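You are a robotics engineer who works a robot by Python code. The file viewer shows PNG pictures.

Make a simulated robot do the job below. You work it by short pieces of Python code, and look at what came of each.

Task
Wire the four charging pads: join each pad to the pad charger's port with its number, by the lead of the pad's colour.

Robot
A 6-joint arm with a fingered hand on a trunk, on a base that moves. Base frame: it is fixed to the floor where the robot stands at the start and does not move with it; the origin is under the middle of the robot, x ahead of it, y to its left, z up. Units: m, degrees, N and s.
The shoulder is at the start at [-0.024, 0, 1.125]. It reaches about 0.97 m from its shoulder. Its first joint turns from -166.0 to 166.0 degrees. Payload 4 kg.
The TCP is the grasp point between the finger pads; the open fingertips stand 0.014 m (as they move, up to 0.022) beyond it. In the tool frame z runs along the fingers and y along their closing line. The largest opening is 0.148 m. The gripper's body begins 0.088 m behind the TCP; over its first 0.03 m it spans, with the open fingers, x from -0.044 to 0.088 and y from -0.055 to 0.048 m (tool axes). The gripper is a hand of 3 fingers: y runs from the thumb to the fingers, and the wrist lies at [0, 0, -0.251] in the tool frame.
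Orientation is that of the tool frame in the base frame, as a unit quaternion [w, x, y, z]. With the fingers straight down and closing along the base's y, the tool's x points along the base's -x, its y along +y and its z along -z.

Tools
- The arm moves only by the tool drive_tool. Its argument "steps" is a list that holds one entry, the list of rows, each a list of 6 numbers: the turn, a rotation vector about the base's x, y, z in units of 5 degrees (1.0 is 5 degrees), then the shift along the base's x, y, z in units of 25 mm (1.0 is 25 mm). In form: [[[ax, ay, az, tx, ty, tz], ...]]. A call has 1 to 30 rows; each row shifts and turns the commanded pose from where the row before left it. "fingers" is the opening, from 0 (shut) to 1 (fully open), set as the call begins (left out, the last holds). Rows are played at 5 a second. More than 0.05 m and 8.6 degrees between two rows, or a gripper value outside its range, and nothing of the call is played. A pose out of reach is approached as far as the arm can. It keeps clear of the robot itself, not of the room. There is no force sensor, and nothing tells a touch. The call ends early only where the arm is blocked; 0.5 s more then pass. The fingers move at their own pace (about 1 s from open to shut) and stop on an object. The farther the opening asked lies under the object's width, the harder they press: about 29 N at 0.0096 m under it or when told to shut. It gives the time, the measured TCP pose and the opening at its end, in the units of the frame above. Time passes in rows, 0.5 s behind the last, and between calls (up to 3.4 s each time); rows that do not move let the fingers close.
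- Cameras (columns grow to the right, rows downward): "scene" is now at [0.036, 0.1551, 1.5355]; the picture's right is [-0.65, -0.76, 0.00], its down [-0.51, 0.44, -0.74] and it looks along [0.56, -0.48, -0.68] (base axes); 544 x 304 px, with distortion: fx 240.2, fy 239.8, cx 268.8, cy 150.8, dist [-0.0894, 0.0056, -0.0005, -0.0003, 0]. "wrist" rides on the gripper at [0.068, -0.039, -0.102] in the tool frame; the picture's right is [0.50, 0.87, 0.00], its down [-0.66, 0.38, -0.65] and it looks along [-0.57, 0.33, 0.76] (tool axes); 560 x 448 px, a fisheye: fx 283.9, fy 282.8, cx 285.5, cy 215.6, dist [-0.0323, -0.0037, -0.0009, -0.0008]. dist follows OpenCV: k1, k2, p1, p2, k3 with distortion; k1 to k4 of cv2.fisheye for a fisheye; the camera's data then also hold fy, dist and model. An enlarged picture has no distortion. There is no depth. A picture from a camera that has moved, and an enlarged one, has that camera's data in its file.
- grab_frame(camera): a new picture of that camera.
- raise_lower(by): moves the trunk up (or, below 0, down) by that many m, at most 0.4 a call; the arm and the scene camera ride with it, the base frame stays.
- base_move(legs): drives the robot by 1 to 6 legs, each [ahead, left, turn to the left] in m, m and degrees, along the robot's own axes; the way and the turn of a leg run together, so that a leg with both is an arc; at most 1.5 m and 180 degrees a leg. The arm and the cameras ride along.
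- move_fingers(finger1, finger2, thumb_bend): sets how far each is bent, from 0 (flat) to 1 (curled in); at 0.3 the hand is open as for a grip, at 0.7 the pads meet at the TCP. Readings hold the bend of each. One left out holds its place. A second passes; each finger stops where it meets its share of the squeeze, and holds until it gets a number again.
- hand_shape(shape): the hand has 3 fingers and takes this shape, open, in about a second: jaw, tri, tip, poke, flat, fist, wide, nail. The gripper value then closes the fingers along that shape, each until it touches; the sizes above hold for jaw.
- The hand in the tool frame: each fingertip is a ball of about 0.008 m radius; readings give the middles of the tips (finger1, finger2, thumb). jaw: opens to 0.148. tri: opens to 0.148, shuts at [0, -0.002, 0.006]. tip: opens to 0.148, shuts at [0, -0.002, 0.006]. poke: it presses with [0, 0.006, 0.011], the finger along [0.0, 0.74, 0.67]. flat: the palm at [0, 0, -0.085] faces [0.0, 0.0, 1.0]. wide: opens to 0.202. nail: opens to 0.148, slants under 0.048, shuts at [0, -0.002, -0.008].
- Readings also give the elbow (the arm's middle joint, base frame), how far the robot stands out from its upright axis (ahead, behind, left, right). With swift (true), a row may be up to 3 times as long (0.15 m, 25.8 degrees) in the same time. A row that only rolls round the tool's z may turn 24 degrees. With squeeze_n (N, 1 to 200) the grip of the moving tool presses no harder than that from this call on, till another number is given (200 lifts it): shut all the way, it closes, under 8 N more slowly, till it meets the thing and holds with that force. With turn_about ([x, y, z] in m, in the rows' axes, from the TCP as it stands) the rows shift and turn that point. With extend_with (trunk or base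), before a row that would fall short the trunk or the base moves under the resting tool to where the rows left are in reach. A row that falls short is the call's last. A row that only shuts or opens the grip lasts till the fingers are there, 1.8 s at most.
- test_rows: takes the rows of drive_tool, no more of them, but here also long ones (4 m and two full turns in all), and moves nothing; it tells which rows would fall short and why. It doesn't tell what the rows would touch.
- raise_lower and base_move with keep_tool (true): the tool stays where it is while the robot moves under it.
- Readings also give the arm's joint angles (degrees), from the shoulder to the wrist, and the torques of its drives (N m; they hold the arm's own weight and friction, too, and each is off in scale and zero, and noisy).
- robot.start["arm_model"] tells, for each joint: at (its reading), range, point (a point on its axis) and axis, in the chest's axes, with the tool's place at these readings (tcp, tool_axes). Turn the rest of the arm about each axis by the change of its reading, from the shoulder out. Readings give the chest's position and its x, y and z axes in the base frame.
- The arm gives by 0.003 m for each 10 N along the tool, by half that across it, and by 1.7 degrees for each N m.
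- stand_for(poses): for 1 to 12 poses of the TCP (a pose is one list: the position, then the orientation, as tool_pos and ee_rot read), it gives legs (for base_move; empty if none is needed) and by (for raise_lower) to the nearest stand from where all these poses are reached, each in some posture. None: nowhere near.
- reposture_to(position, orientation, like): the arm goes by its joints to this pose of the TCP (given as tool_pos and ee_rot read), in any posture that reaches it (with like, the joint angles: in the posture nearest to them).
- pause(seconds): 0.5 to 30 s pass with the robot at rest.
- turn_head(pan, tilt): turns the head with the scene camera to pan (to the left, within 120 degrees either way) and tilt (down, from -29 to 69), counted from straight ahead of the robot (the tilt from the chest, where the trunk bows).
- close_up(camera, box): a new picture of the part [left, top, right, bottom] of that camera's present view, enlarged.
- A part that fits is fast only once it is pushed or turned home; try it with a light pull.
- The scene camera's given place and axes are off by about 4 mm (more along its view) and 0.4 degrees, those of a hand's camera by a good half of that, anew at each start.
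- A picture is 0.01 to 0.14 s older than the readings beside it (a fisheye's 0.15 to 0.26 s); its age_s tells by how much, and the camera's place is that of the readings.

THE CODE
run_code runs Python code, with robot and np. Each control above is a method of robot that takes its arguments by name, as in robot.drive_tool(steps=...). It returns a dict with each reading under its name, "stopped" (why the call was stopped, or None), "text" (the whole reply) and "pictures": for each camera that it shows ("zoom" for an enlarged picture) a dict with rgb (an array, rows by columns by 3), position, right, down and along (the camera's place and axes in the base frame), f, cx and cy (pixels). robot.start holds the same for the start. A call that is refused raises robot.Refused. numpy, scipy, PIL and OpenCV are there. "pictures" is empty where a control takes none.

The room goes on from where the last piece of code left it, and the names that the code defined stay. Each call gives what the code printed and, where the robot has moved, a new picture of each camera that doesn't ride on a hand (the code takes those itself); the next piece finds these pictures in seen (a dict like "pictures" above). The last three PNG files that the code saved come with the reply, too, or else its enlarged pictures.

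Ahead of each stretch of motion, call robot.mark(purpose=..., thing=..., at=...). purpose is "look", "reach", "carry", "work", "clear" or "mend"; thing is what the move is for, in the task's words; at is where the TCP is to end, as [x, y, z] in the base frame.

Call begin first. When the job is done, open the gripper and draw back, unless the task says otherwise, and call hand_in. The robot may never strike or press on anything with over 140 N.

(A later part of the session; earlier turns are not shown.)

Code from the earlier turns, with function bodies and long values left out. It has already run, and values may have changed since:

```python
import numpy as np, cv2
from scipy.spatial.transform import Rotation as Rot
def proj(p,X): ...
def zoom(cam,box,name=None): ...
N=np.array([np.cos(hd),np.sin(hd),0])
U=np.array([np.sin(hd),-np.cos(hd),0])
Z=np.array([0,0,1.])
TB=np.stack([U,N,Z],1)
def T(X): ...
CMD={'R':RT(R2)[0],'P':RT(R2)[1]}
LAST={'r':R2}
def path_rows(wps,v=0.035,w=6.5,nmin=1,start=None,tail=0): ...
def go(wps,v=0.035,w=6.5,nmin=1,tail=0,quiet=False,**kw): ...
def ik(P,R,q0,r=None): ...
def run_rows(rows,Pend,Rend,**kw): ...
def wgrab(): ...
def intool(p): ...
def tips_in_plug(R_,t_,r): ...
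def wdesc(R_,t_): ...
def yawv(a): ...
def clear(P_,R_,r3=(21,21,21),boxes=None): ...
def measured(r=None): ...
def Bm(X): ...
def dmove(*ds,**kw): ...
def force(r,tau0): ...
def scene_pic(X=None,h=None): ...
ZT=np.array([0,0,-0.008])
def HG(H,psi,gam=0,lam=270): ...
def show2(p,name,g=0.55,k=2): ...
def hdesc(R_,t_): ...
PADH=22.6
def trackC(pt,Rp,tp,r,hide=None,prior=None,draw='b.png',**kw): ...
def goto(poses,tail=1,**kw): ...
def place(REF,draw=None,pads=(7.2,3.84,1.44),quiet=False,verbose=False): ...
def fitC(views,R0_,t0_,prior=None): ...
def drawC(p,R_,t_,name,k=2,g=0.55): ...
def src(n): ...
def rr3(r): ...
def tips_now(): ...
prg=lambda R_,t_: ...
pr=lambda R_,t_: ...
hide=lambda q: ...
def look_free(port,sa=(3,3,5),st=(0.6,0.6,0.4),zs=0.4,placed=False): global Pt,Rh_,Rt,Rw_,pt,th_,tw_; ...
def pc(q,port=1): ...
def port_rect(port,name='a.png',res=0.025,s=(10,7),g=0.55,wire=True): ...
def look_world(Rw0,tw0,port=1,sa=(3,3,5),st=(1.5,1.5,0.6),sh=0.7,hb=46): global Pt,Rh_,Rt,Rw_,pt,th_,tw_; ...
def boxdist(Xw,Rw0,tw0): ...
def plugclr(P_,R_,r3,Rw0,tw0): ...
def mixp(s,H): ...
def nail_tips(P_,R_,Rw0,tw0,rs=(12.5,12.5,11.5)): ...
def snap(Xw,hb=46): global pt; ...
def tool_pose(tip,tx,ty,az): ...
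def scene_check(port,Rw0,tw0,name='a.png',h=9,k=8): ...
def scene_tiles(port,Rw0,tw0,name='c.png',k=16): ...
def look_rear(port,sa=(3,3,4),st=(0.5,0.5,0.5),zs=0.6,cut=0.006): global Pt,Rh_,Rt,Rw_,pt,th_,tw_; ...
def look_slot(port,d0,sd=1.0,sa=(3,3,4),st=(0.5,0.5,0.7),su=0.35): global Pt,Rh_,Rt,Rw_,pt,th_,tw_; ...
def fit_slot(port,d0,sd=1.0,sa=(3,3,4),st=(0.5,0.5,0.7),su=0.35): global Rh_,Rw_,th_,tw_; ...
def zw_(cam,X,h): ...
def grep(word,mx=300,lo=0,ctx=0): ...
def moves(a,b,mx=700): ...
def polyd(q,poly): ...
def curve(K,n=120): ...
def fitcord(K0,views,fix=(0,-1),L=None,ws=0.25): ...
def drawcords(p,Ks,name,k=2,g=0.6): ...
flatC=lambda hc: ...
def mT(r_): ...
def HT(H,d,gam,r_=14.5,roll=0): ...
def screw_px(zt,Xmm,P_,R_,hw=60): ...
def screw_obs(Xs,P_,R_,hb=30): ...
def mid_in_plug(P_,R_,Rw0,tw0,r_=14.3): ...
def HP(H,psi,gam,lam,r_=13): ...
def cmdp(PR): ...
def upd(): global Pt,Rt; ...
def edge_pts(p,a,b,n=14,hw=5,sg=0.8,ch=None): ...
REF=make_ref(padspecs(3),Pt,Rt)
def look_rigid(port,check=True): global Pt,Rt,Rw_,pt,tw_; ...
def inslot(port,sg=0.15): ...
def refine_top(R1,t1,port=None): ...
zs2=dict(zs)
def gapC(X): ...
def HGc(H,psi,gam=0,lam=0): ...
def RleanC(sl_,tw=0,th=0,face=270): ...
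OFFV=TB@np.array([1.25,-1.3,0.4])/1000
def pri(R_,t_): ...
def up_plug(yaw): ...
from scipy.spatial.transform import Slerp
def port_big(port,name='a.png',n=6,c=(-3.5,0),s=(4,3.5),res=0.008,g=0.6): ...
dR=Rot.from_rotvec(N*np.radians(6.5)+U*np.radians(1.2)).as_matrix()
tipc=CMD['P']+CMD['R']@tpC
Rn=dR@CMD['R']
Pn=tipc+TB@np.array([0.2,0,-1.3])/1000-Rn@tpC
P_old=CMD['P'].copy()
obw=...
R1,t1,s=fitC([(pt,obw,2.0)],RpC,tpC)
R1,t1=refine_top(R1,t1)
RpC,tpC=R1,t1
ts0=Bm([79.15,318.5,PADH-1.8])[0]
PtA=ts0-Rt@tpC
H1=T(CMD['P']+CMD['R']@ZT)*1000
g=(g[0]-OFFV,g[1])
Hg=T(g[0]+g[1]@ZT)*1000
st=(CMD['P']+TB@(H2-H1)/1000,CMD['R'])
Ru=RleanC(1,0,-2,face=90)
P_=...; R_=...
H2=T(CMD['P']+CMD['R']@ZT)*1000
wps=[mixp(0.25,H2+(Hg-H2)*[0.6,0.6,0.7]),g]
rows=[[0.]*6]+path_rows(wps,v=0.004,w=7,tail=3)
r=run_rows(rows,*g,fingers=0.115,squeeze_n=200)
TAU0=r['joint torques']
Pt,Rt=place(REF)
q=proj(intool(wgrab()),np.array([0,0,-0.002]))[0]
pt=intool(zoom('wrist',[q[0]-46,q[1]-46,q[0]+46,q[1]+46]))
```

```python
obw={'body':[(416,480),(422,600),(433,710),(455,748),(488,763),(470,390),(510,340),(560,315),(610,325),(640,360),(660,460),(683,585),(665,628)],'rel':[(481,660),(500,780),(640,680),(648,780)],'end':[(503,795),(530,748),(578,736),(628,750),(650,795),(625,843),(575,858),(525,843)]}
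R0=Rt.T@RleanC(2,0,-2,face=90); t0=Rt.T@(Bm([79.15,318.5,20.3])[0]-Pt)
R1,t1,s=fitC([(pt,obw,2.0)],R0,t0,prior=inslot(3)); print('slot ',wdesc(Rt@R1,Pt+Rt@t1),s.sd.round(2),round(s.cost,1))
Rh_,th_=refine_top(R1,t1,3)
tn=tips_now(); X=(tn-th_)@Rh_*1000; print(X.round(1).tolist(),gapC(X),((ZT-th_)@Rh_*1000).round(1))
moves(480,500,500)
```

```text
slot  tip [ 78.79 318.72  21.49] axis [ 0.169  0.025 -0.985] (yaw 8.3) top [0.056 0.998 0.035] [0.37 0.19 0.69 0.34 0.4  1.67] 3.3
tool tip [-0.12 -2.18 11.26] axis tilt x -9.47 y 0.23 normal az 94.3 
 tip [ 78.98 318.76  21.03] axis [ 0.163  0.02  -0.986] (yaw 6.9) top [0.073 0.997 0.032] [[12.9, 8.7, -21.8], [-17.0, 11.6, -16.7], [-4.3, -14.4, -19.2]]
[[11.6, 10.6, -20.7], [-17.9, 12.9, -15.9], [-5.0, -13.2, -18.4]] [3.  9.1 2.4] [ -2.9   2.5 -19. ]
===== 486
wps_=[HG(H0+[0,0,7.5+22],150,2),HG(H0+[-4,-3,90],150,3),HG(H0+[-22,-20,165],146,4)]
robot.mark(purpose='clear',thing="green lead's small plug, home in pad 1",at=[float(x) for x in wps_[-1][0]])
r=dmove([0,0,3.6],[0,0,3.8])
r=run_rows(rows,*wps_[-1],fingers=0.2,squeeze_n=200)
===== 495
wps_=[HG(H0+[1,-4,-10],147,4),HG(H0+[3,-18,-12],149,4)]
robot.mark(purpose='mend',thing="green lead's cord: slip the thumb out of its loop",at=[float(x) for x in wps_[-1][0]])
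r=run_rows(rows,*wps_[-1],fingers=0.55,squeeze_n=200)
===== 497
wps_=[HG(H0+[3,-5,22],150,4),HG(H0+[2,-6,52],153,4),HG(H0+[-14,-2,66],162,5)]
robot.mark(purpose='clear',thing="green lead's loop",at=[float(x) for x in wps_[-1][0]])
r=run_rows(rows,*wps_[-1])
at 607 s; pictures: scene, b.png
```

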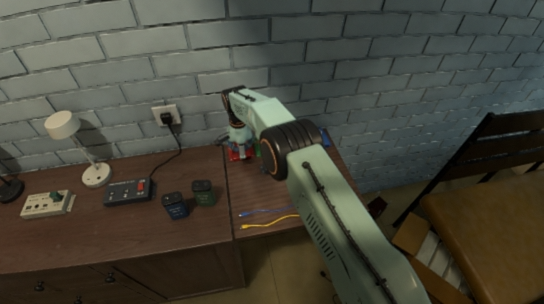

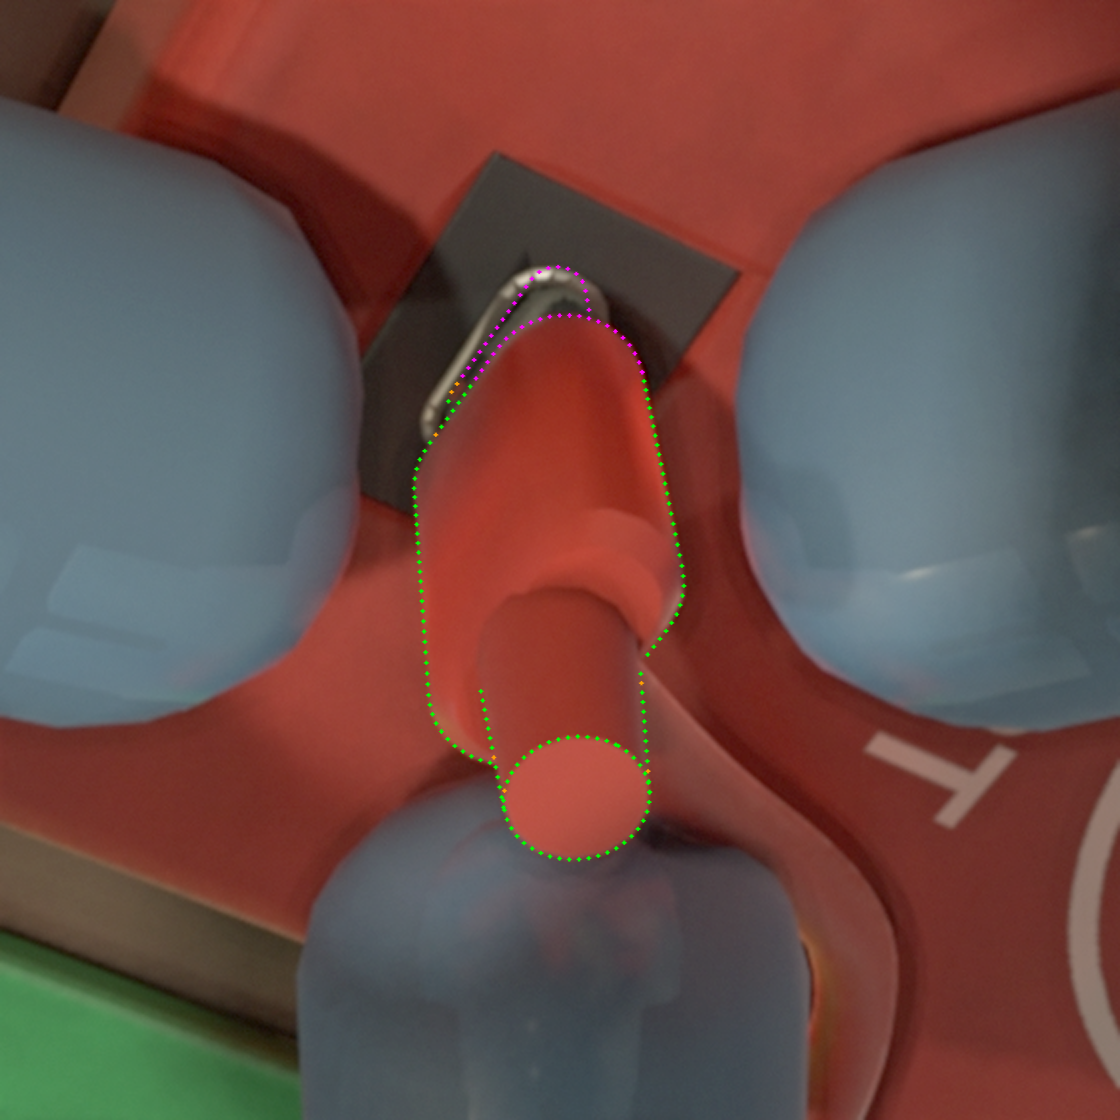

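```python
port_big(3,c=(0,-0.5),s=(6.5,3.2),res=0.011);
zs=scene_pic(Bm([79,318,30])[0],8); zs['position']=zs2['position']; show2(zs,'c.png',0.7,2)
```

```text
at 607 s; pictures: a.png, c.png
```

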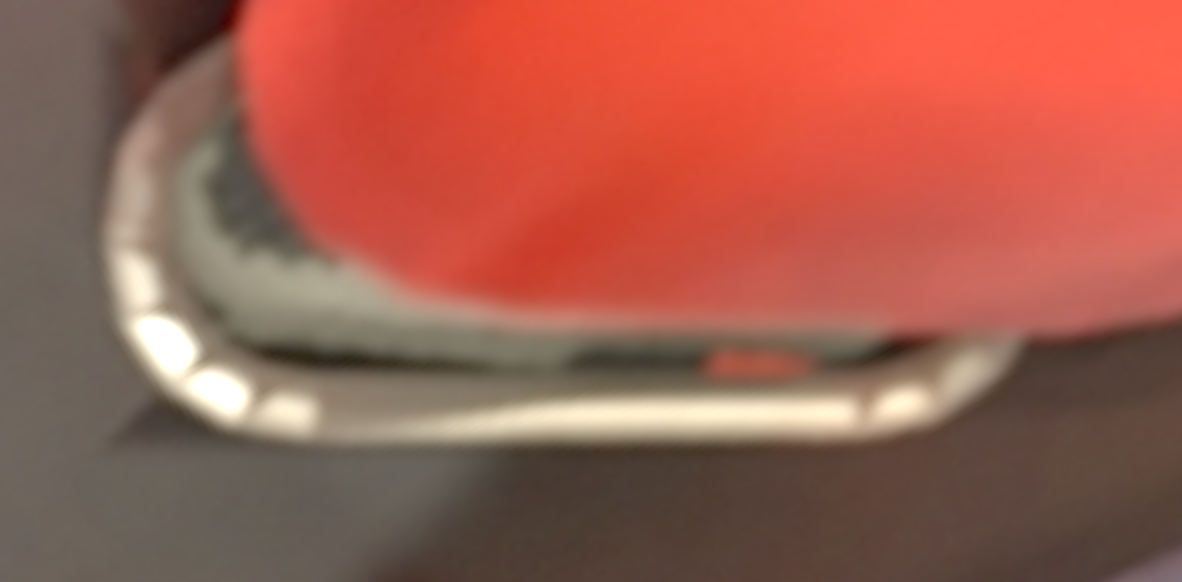

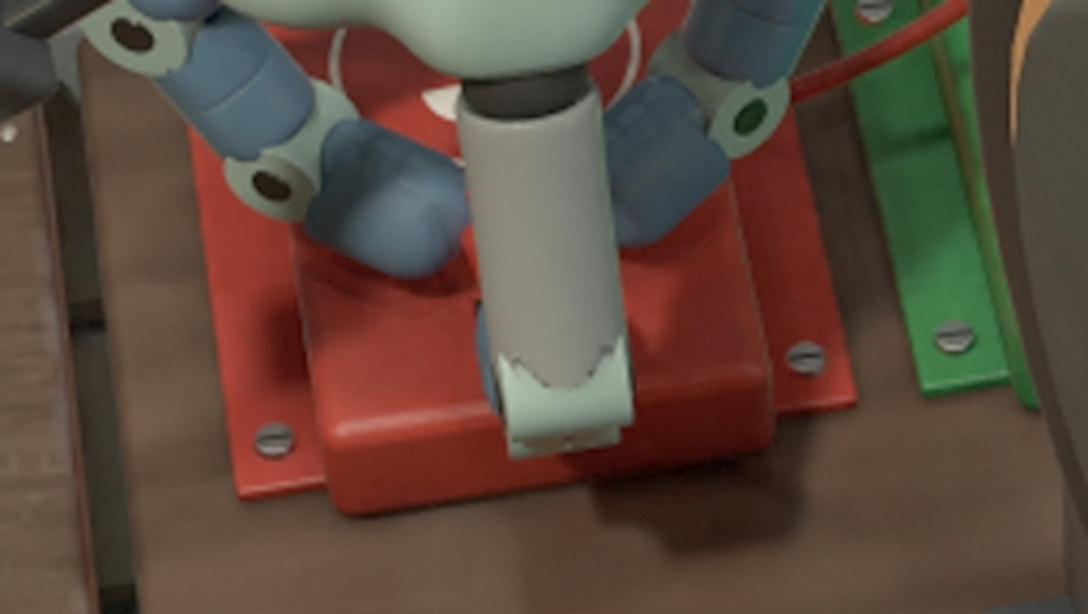

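```python
Rs0,ts0=Rt@Rh_,Pt+Rt@th_; off=Pt-CMD['P']
Hs=T(ts0+Rs0@np.array([0,1.2,-19.9])/1000)*1000
g=HG(Hs,146.5,8.5,187); print(Hs.round(1),nail_tips(*g,Rs0,ts0),clear(*g,(16.5,)*3),clear(*g,(12.3,)*3),hdesc(g[1].T@Rs0,g[1].T@(ts0-g[0])))
gc=(g[0]-off,g[1]); q,e=ik(*gc,np.array(LAST['r']['joint angles'])); print(q.round(0),e)
```

```text
[ 75.8 319.6  40.7] [[10.9, 7.3, -20.1], [-10.7, 7.6, -19.7], [-0.2, -10.3, -19.9]] {'pad3': (7.6, 0), 'table': 30.2} {'pad3': (8.1, 0), 'table': 30.7} tool tip [-0.31 -1.14 11.9 ] axis tilt x -0.95 y 0.16 normal az 90.8
[-16.  71.   0.  32. -11.  71.  23.] 0.0
at 607 s; pictures: none, as the robot has not moved
```

```python
r=go([gc],v=0.003,w=3,tail=2)
r=dmove([0,0,0],tail=3,fingers=0.02,squeeze_n=5); TAU0=r['joint torques']
Pt,Rt=place(REF)
Rp_,tp_=Rt.T@Rs0,Rt.T@(ts0-Pt)
q=proj(intool(wgrab()),tp_-Rp_[:,2]*0.014)[0]; pt=intool(zoom('wrist',[q[0]-46,q[1]-46,q[0]+46,q[1]+46]))
L=trackC(pt,Rp_,tp_,r,None,None,'b.png',sa=(3,3,4),st=(0.7,0.7,0.7),n=3000,keep=6); print(tips_in_plug(L[0][0],L[0][1],r).round(1).tolist(),rr3(r))
print(wdesc(Rt@L[0][0],Pt+Rt@L[0][1])); port_big(3,c=(0,-0.5),s=(6.5,3.2),res=0.011);
```

```text
t 608.5 tcp(T) [ 77.6867 321.0116  32.9   ] err mm(T) [ 1.6116  0.7288 -0.1647] rot err [ 0.1408 -0.0784 -0.071 ] stopped None
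 bend [0.71, 0.71, 0.59] tips [[0.0155, 0.0074, -0.0083], [-0.015, 0.008, -0.0082], [-0.0001, -0.0169, -0.0081]] 
 q [-16.0, 70.8, 0.0, 32.5, -11.3, 71.0, 23.1] tau [0.29, -27.45, 0.42, -6.48, -0.25, -0.28, -0.1]
t 609.9 tcp(T) [ 77.5618 321.078   32.6   ] err mm(T) [ 1.4867  0.7952 -0.4647] rot err [ 0.1293 -0.082   0.088 ] stopped None
 bend [0.73, 0.74, 0.62] tips [[0.01, 0.0055, -0.0081], [-0.0089, 0.005, -0.0084], [0.0002, -0.0106, -0.0075]] 
 q [-16.0, 70.8, 0.0, 32.5, -11.3, 71.0, 23.1] tau [0.61, -27.8, 0.45, -6.88, -0.26, -0.22, -0.11]
place: true-read [-0.04 -2.29  0.7 ] true-cmd [ 1.44 -1.5   0.23] rot [-0.01 -0.    0.06] sd [0.33 0.32 0.97]
    [('screw', 0.84, [0.37, -0.14]), ('flange', 0.81, [-0.06, 0.05])]
   tool tip [-0.21 -0.28 12.23] axis tilt x -3.68 y 3.80 normal az 84.8 88 117
   tool tip [-0.21 -0.28 12.23] axis tilt x -3.68 y 3.80 normal az 84.7 88 117
   tool tip [-0.2  -0.28 12.24] axis tilt x -3.67 y 3.80 normal az 84.8 88 117
[[8.2, 7.9, -20.5], [-10.5, 5.7, -19.6], [-0.1, -9.0, -20.4]] [11.4 10.2 10.6]
tip [ 79.53 318.75  21.23] axis [ 0.215  0.083 -0.973] (yaw 21.1) top [-0.048  0.996  0.074]
at 610 s; pictures: scene, b.png, a.png
```

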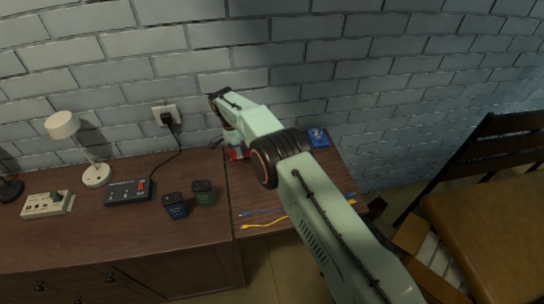

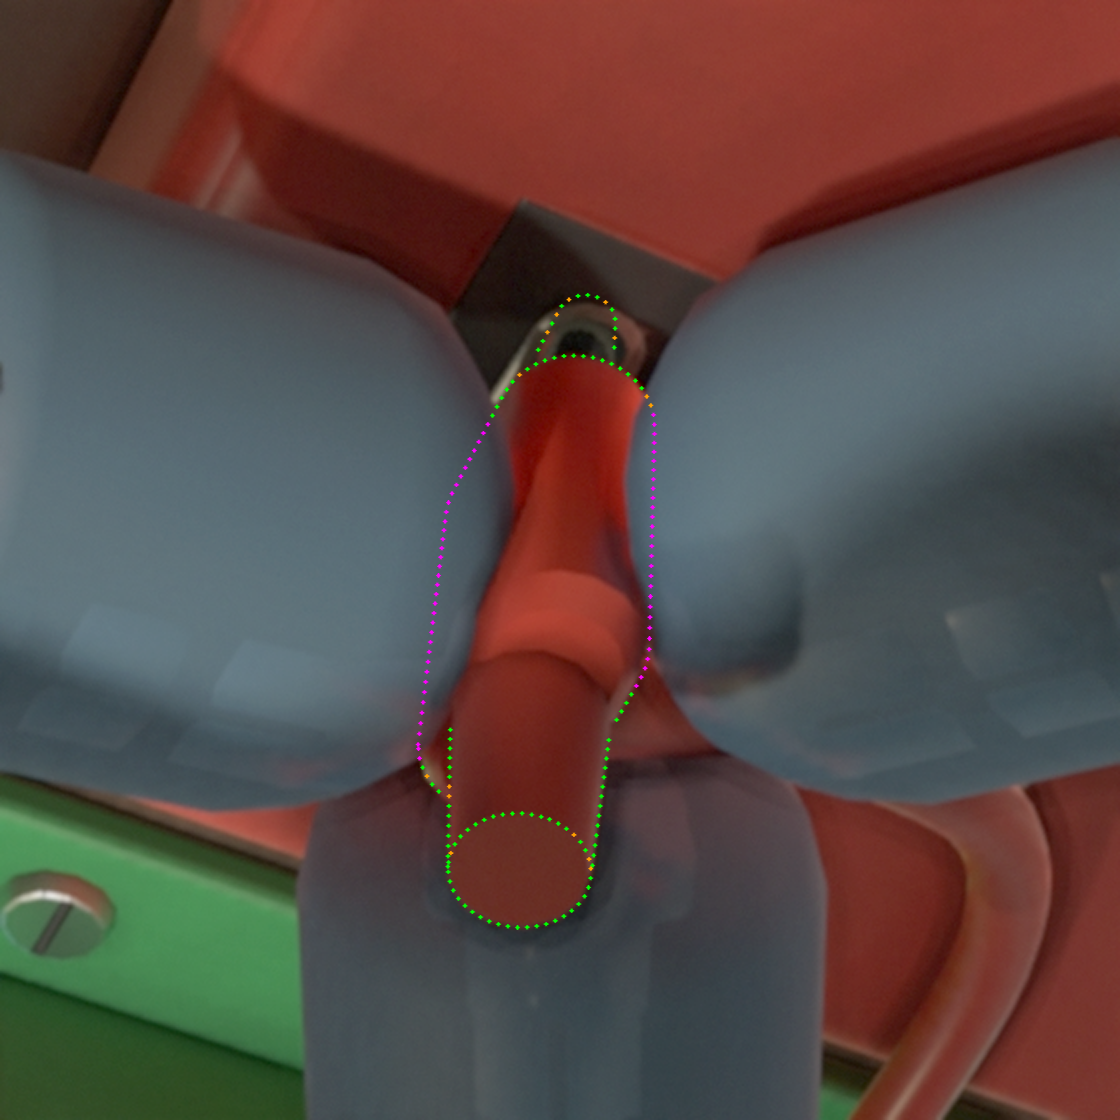

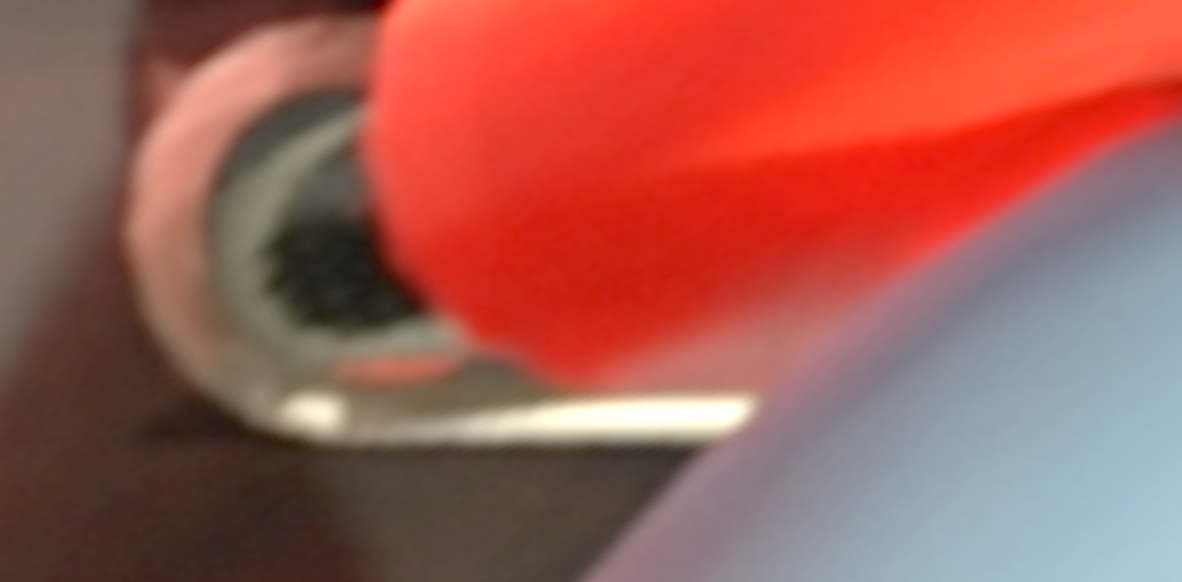

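```python
RpC,tpC=L[0][0],L[0][1]
Rw_=Rt@RpC; dR=RleanC(0,0,0,face=90)@Rw_.T; pv=tpC+RpC@np.array([0.0035,0,0]); print(np.degrees(Rot.from_matrix(dR).as_rotvec()@TB).round(1))
Rn=dR@CMD['R']; Pn=CMD['P']+CMD['R']@pv+TB@np.array([0,0,-1.0])/1000-Rn@pv
print(clear(Pt+(Pn-CMD['P']),dR@Rt,(12,12,12)),clear(Pt+(Pn-CMD['P'])-Z*0.006,dR@Rt,(12,12,12)),((dR@Rt)[:,2]@TB).round(3)); q,e=ik(Pn,Rn,np.array(LAST['r']['joint angles'])); print(q.round(0),e)
rows=[];Pp,Rp_=CMD['P'].copy(),CMD['R'].copy(); poses=[]
for f in (0.1,0.3,0.52,0.74,0.92,1.0):
    Rf=Rot.from_rotvec(Rot.from_matrix(dR).as_rotvec()*f).as_matrix()@CMD['R']; poses.append((CMD['P']+CMD['R']@pv-Z*0.001*min(1,f*2)-Rf@pv,Rf))
robot.mark(purpose='work',thing="red lead's small plug into pad 3's port",at=[float(x) for x in Pn-Z*0.006])
r=goto(poses,tail=3,fingers=0.0,squeeze_n=9); print((force(r,TAU0)@TB).round(1))
Pt,Rt=place(REF)
q=proj(intool(wgrab()),tpC-RpC[:,2]*0.014)[0]; pt=intool(zoom('wrist',[q[0]-46,q[1]-46,q[0]+46,q[1]+46]))
L=trackC(pt,RpC,tpC,r,None,None,'b.png',sa=(3,3,4),st=(0.7,0.7,0.7),n=3000,keep=6); print(tips_in_plug(L[0][0],L[0][1],r).round(1).tolist(),rr3(r))
print(wdesc(Rt@L[0][0],Pt+Rt@L[0][1])); port_big(3,c=(0,-0.5),s=(6.5,3.2),res=0.011);
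```

```text
[-4.5 12.5 -2.3]
{'pad3': (7.3, 19), 'table': 29.9} {'pad3': (1.3, 19), 'table': 23.9} [-0.07  -0.06  -0.996]
[-11.  74.   0.  24.   3.  76.  16.] 0.0
t 611.9 tcp(T) [ 79.9392 322.5368  31.7   ] err mm(T) [1.0972 1.3701 0.301 ] rot err [-0.0841 -0.1109 -0.3839] stopped None
 bend [0.73, 0.74, 0.62] tips [[0.01, 0.0055, -0.0081], [-0.0078, 0.0048, -0.0088], [-0.0001, -0.0107, -0.0084]] 
 q [-11.2, 75.2, 0.0, 22.6, 3.2, 77.5, 16.1] tau [0.36, -25.39, 0.51, -6.18, -0.02, -0.05, -0.05]
[-1.   0.3  2.1]
place: true-read [-0.48 -2.62  0.36] true-cmd [ 0.62 -1.25  0.66] rot [-0.    0.    0.04] sd [0.2  0.24 1.39]
    [('screw', 0.77, [-0.02, -0.62]), ('flange', 0.8, [-0.03, 0.05])]
   tool tip [-1.18 -0.72 12.38] axis tilt x -7.08 y 2.51 normal az 82.5 87 115
   tool tip [-1.18 -0.72 12.37] axis tilt x -7.08 y 2.52 normal az 82.5 87 115
   tool tip [-1.19 -0.72 12.38] axis tilt x -7.08 y 2.52 normal az 82.4 87 115
[[7.6, 8.2, -21.4], [-9.9, 5.2, -19.9], [-0.3, -9.2, -21.2]] [11.4  9.2 10.7]
tip [ 79.71 318.28  19.71] axis [ 0.058 -0.033 -0.998] (yaw -29.9) top [-0.034  0.999 -0.035]
at 612 s; pictures: scene, b.png, a.png
```

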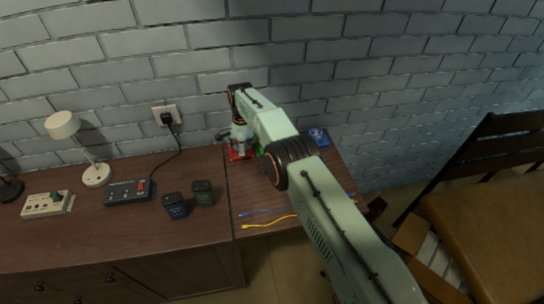

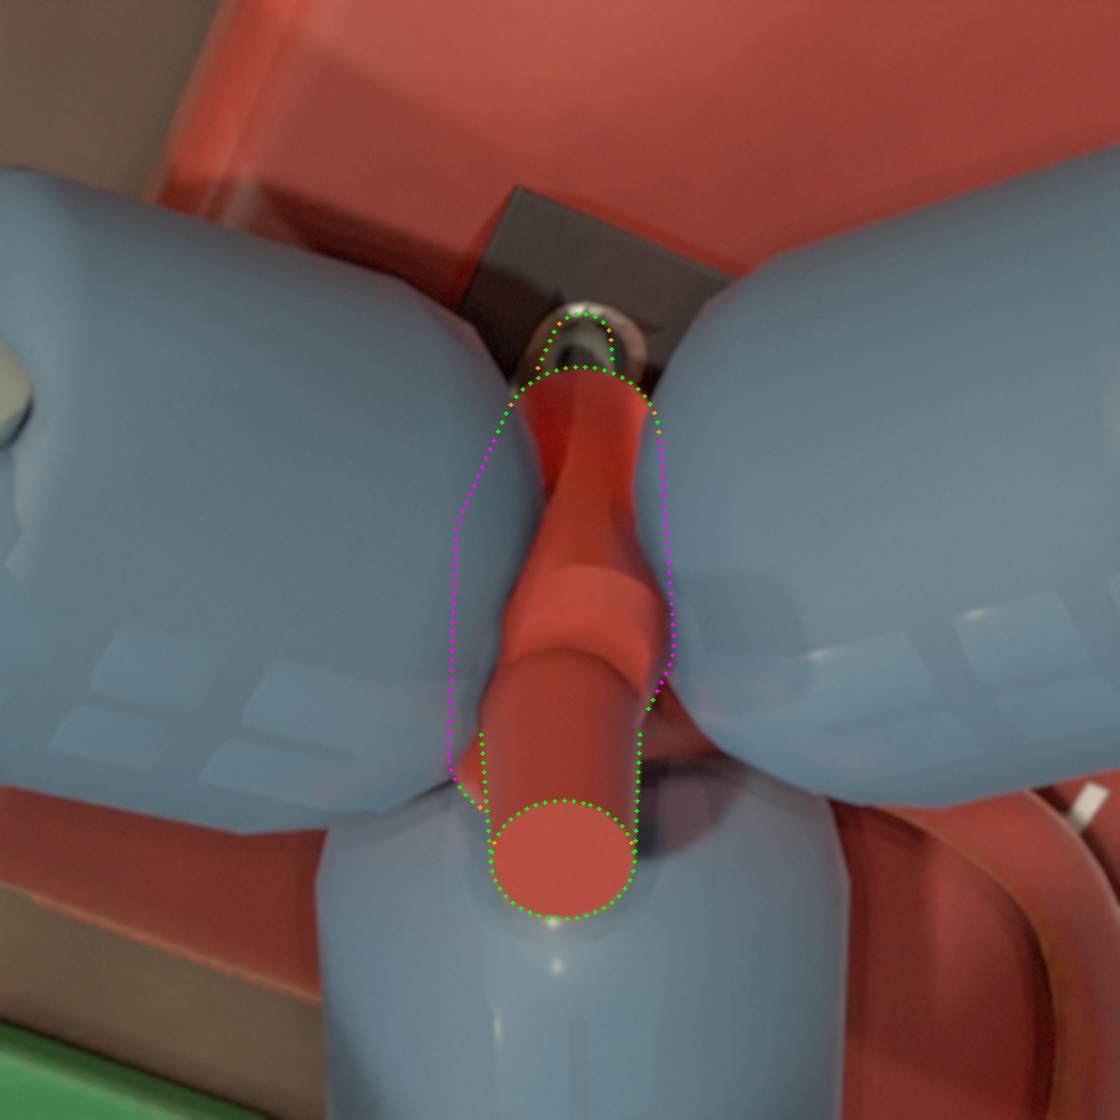

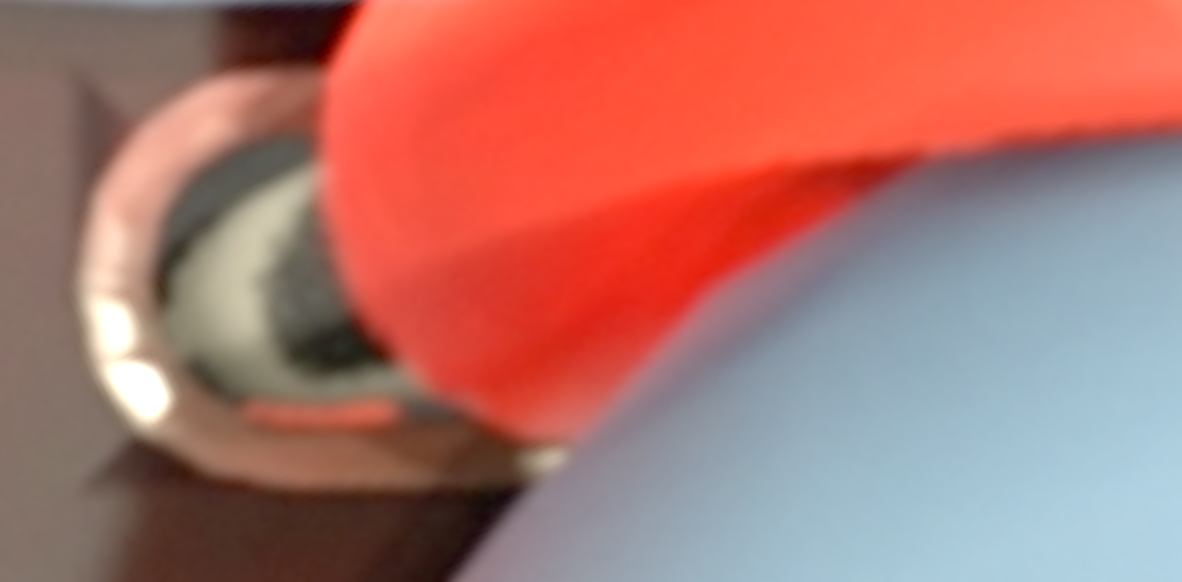

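```python
RpC,tpC=L[0][0],L[0][1]
r=dmove([0.6,-0.3,-0.5],[0.5,-0.3,-1.0],[0,0,-1.8],[0,0,-1.8],tail=3,fingers=0.0,squeeze_n=15); print((force(r,TAU0)@TB).round(1))
Pt,Rt=place(REF)
q=proj(intool(wgrab()),tpC-RpC[:,2]*0.014)[0]; pt=intool(zoom('wrist',[q[0]-46,q[1]-46,q[0]+46,q[1]+46]))
L=trackC(pt,RpC,tpC,r,None,None,'b.png',sa=(3,3,4),st=(0.7,0.7,0.9),n=3000,keep=6); print(tips_in_plug(L[0][0],L[0][1],r).round(1).tolist(),rr3(r))
print(wdesc(Rt@L[0][0],Pt+Rt@L[0][1])); port_big(3,c=(0,-0.5),s=(6.5,3.2),res=0.011);
```

```text
t 613.4 tcp(T) [ 80.5264 321.9843  30.9   ] err mm(T) [0.5844 1.4176 4.601 ] rot err [ 0.1493 -0.0062 -0.3957] stopped None
 bend [0.73, 0.74, 0.62] tips [[0.0108, 0.006, -0.008], [-0.0078, 0.0048, -0.0088], [0.0, -0.0099, -0.009]] 
 q [-11.2, 74.4, 0.0, 24.6, 3.3, 76.1, 15.9] tau [2.22, -19.72, 0.28, -2.47, -0.51, 0.68, -0.1]
[-3.  -3.   9.6]
place: true-read [-0.46 -2.33 -1.66] true-cmd [ 0.13 -0.91  2.94] rot [0.   0.01 0.02] sd [0.19 0.24 1.39]
    [('screw', 0.72, [-0.07, -0.71]), ('flange', 0.81, [-0.01, 0.04])]
   tool tip [-0.88 -0.14 11.88] axis tilt x -6.51 y 3.59 normal az 77.4 85 118
   tool tip [-0.86 -0.15 11.84] axis tilt x -6.53 y 3.60 normal az 77.4 84 116
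   tool tip [-0.9  -0.1  11.92] axis tilt x -6.49 y 3.62 normal az 77.3 83 115
[[7.6, 9.3, -20.7], [-10.3, 4.1, -19.4], [0.3, -8.6, -21.4]] [12.4  9.2  9.9]
tip [ 80.08 318.71  17.36] axis [ 0.048 -0.009 -0.999] (yaw -11.1) top [-0.12   0.993 -0.015]
at 613 s; pictures: scene, b.png, a.png
```

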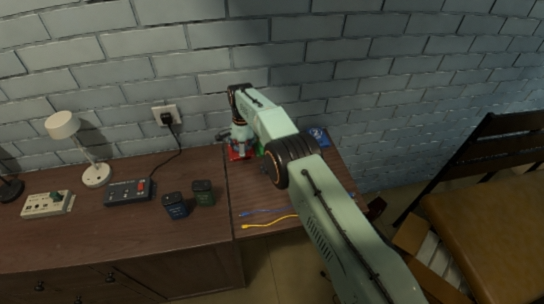

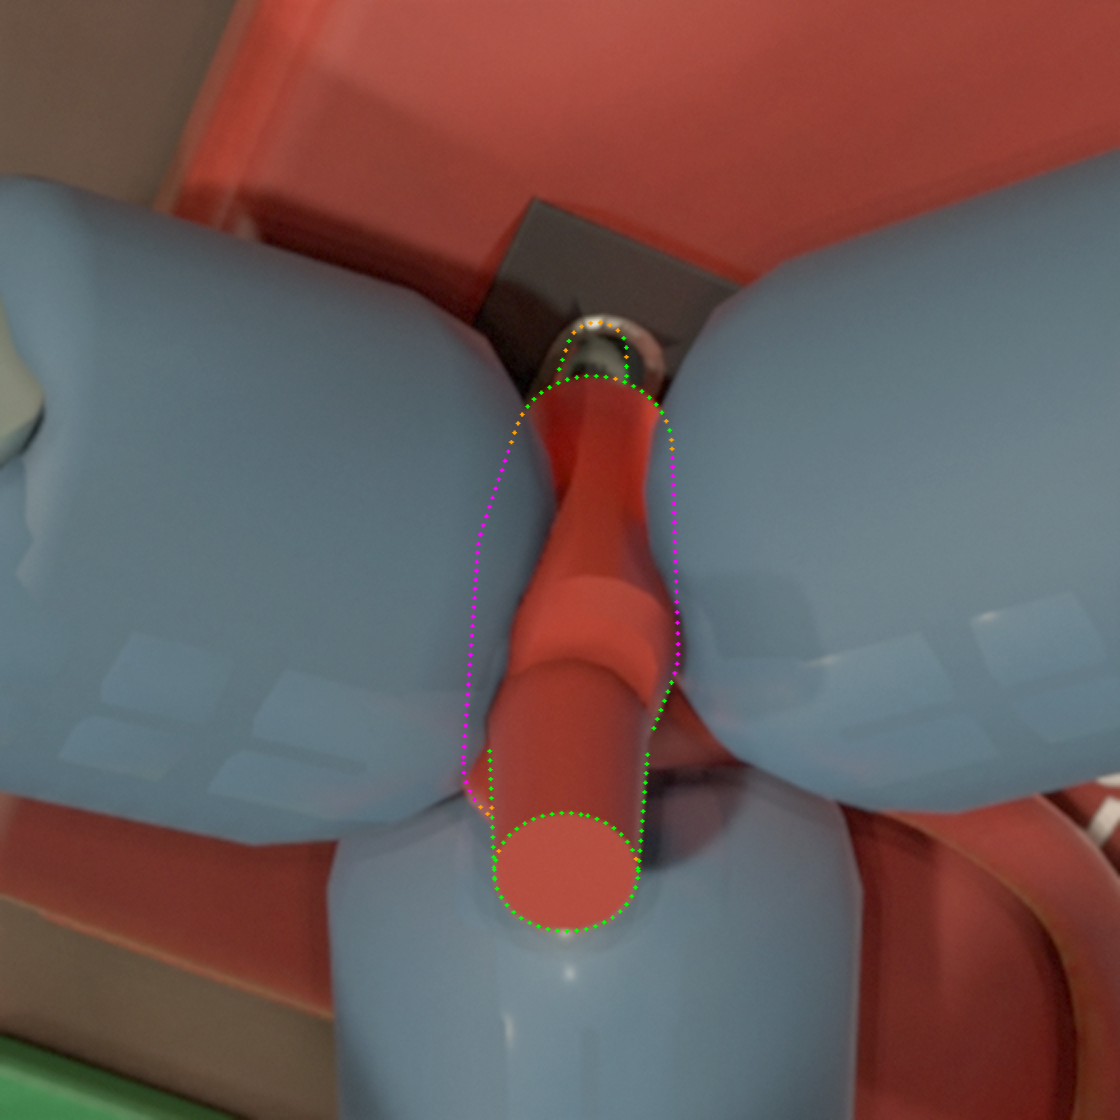

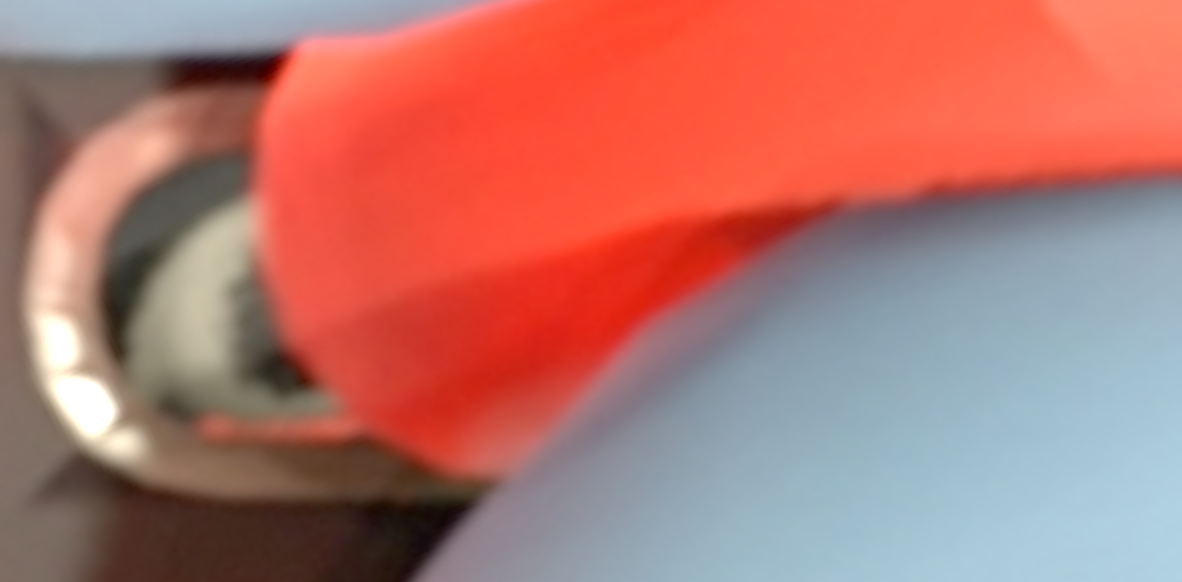

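```python
RpC,tpC=L[0][0],L[0][1]; X=CMD['P']+CMD['R']@tpC; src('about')
poses=[]
for tw,dz in ((-2.5,0.2),(-4.5,0.7),(-5,1.9),(-5,3.1)):
    Rf=Rot.from_rotvec(Z*np.radians(tw)).as_matrix()@CMD['R']; poses.append((X-Z*dz/1000-Rf@tpC,Rf))
r=goto(poses,tail=3,squeeze_n=17); print((force(r,TAU0)@TB).round(1))
Pt,Rt=place(REF)
q=proj(intool(wgrab()),tpC-RpC[:,2]*0.014)[0]; pt=intool(zoom('wrist',[q[0]-46,q[1]-46,q[0]+46,q[1]+46]))
L=trackC(pt,RpC,tpC,r,None,None,'b.png',sa=(3,3,4),st=(0.7,0.7,0.9),n=3000,keep=6); print(tips_in_plug(L[0][0],L[0][1],r).round(1).tolist(),rr3(r))
print(wdesc(Rt@L[0][0],Pt+Rt@L[0][1])); port_big(3,c=(0,-0.5),s=(6.5,3.2),res=0.011);
```

```text
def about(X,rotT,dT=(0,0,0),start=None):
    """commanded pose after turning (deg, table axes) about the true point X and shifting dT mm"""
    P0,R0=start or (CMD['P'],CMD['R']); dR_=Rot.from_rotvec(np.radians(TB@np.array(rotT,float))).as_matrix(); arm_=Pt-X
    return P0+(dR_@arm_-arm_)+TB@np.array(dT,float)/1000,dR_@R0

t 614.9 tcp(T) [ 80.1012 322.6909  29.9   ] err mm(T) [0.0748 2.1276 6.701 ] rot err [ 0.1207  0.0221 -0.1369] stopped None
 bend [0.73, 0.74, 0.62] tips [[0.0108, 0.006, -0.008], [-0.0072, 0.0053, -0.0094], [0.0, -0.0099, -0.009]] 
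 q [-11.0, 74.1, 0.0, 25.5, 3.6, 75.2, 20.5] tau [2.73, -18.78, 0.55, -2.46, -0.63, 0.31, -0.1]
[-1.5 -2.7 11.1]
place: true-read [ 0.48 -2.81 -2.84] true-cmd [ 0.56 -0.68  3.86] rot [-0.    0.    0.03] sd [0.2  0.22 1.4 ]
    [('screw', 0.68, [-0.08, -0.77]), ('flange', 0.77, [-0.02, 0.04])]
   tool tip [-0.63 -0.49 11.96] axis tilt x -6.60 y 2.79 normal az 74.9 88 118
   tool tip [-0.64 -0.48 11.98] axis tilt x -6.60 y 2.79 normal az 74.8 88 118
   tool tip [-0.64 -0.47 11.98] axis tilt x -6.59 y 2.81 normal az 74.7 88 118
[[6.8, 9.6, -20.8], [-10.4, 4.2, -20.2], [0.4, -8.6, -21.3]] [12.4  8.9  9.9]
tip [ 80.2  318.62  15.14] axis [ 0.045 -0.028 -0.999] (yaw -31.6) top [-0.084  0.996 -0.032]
at 615 s; pictures: scene, b.png, a.png
```

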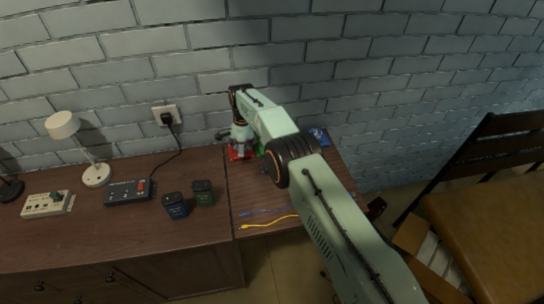

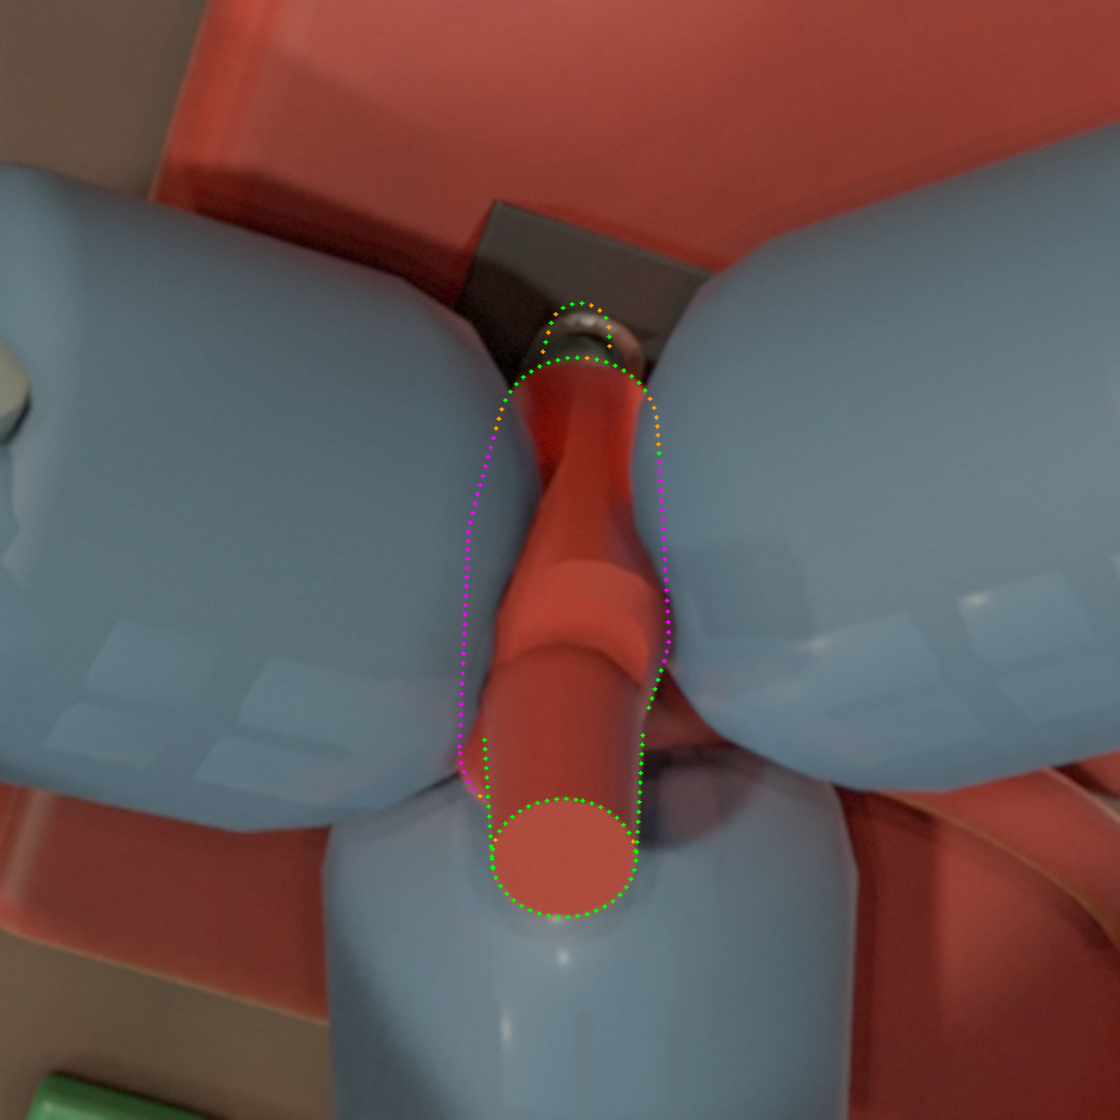

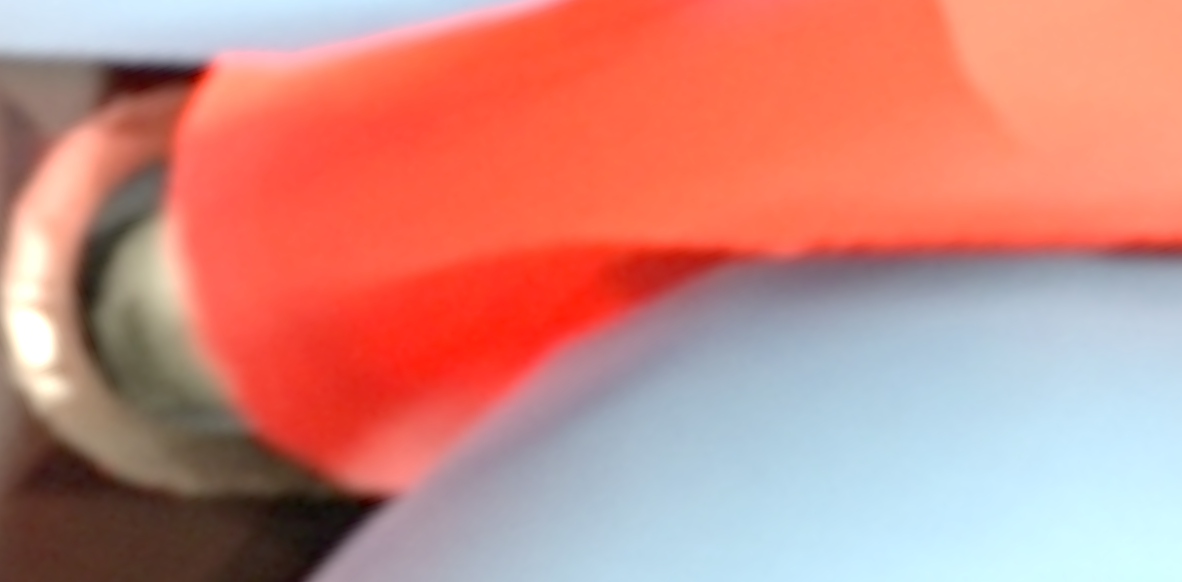

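```python
RpC,tpC=L[0][0],L[0][1]; pv=tpC-RpC[:,2]*0.0205; X=CMD['P']+CMD['R']@pv
ax=np.cross(Z,yawv(215)); poses=[]
for a,d_ in ((0.8,[0.2,-0.1,-1.2]),(2,[0.3,-0.2,-3.2]),(3.2,[0.3,-0.2,-5.2]),(4,[0.3,-0.2,-7])):
    Rf=Rot.from_rotvec(ax*np.radians(a)).as_matrix()@CMD['R']; poses.append((X+TB@np.array(d_)/1000-Rf@pv,Rf))
print((poses[-1][1][:,2]@TB).round(3))
r=goto(poses,tail=3,squeeze_n=20); print((force(r,TAU0)@TB).round(1))
Pt,Rt=place(REF)
q=proj(intool(wgrab()),tpC-RpC[:,2]*0.014)[0]; pt=intool(zoom('wrist',[q[0]-46,q[1]-46,q[0]+46,q[1]+46]))
L=trackC(pt,RpC,tpC,r,None,None,'b.png',sa=(4,4,4),st=(1,1,1.2),n=3000,keep=6); print(tips_in_plug(L[0][0],L[0][1],r).round(1).tolist(),rr3(r))
print(wdesc(Rt@L[0][0],Pt+Rt@L[0][1])); port_rect(3)
```

```text
[-0.02  -0.016 -1.   ]
t 616.4 tcp(T) [ 81.6154 322.5264  24.6   ] err mm(T) [0.8032 1.8229 8.2782] rot err [-0.0551  0.3356 -0.1897] stopped None
 bend [0.73, 0.75, 0.62] tips [[0.0108, 0.006, -0.008], [-0.0072, 0.0053, -0.0094], [0.0, -0.0099, -0.009]] 
 q [-12.2, 71.4, 0.0, 32.0, 0.0, 69.9, 22.6] tau [3.59, -15.46, 0.63, -2.03, -0.97, -0.67, -0.11]
[ 3.  -1.9 17.1]
place: true-read [-0.12 -2.47 -3.61] true-cmd [ 0.68 -0.65  4.67] rot [-0.    0.    0.03] sd [0.25 0.23 1.39]
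    [('screw', 0.72, [-0.09, -0.75]), ('flange', 0.76, [-0.03, 0.05])]
   tool tip [ 0.   -0.74 11.44] axis tilt x -5.65 y 2.00 normal az 73.1 86 124
   tool tip [ 0.01 -0.87 11.36] axis tilt x -5.75 y 1.82 normal az 74.7 85 124
   tool tip [ 0.01 -0.77 11.44] axis tilt x -5.65 y 1.95 normal az 73.2 85 124
[[6.3, 9.7, -20.2], [-10.8, 3.8, -19.8], [0.5, -8.7, -20.7]] [12.4  8.9  9.9]
tip [ 81.07 319.12   9.57] axis [ 0.078 -0.002 -0.997] (yaw -1.1) top [-0.113  0.994 -0.01 ]
at 616 s; pictures: scene, b.png, a.png
```

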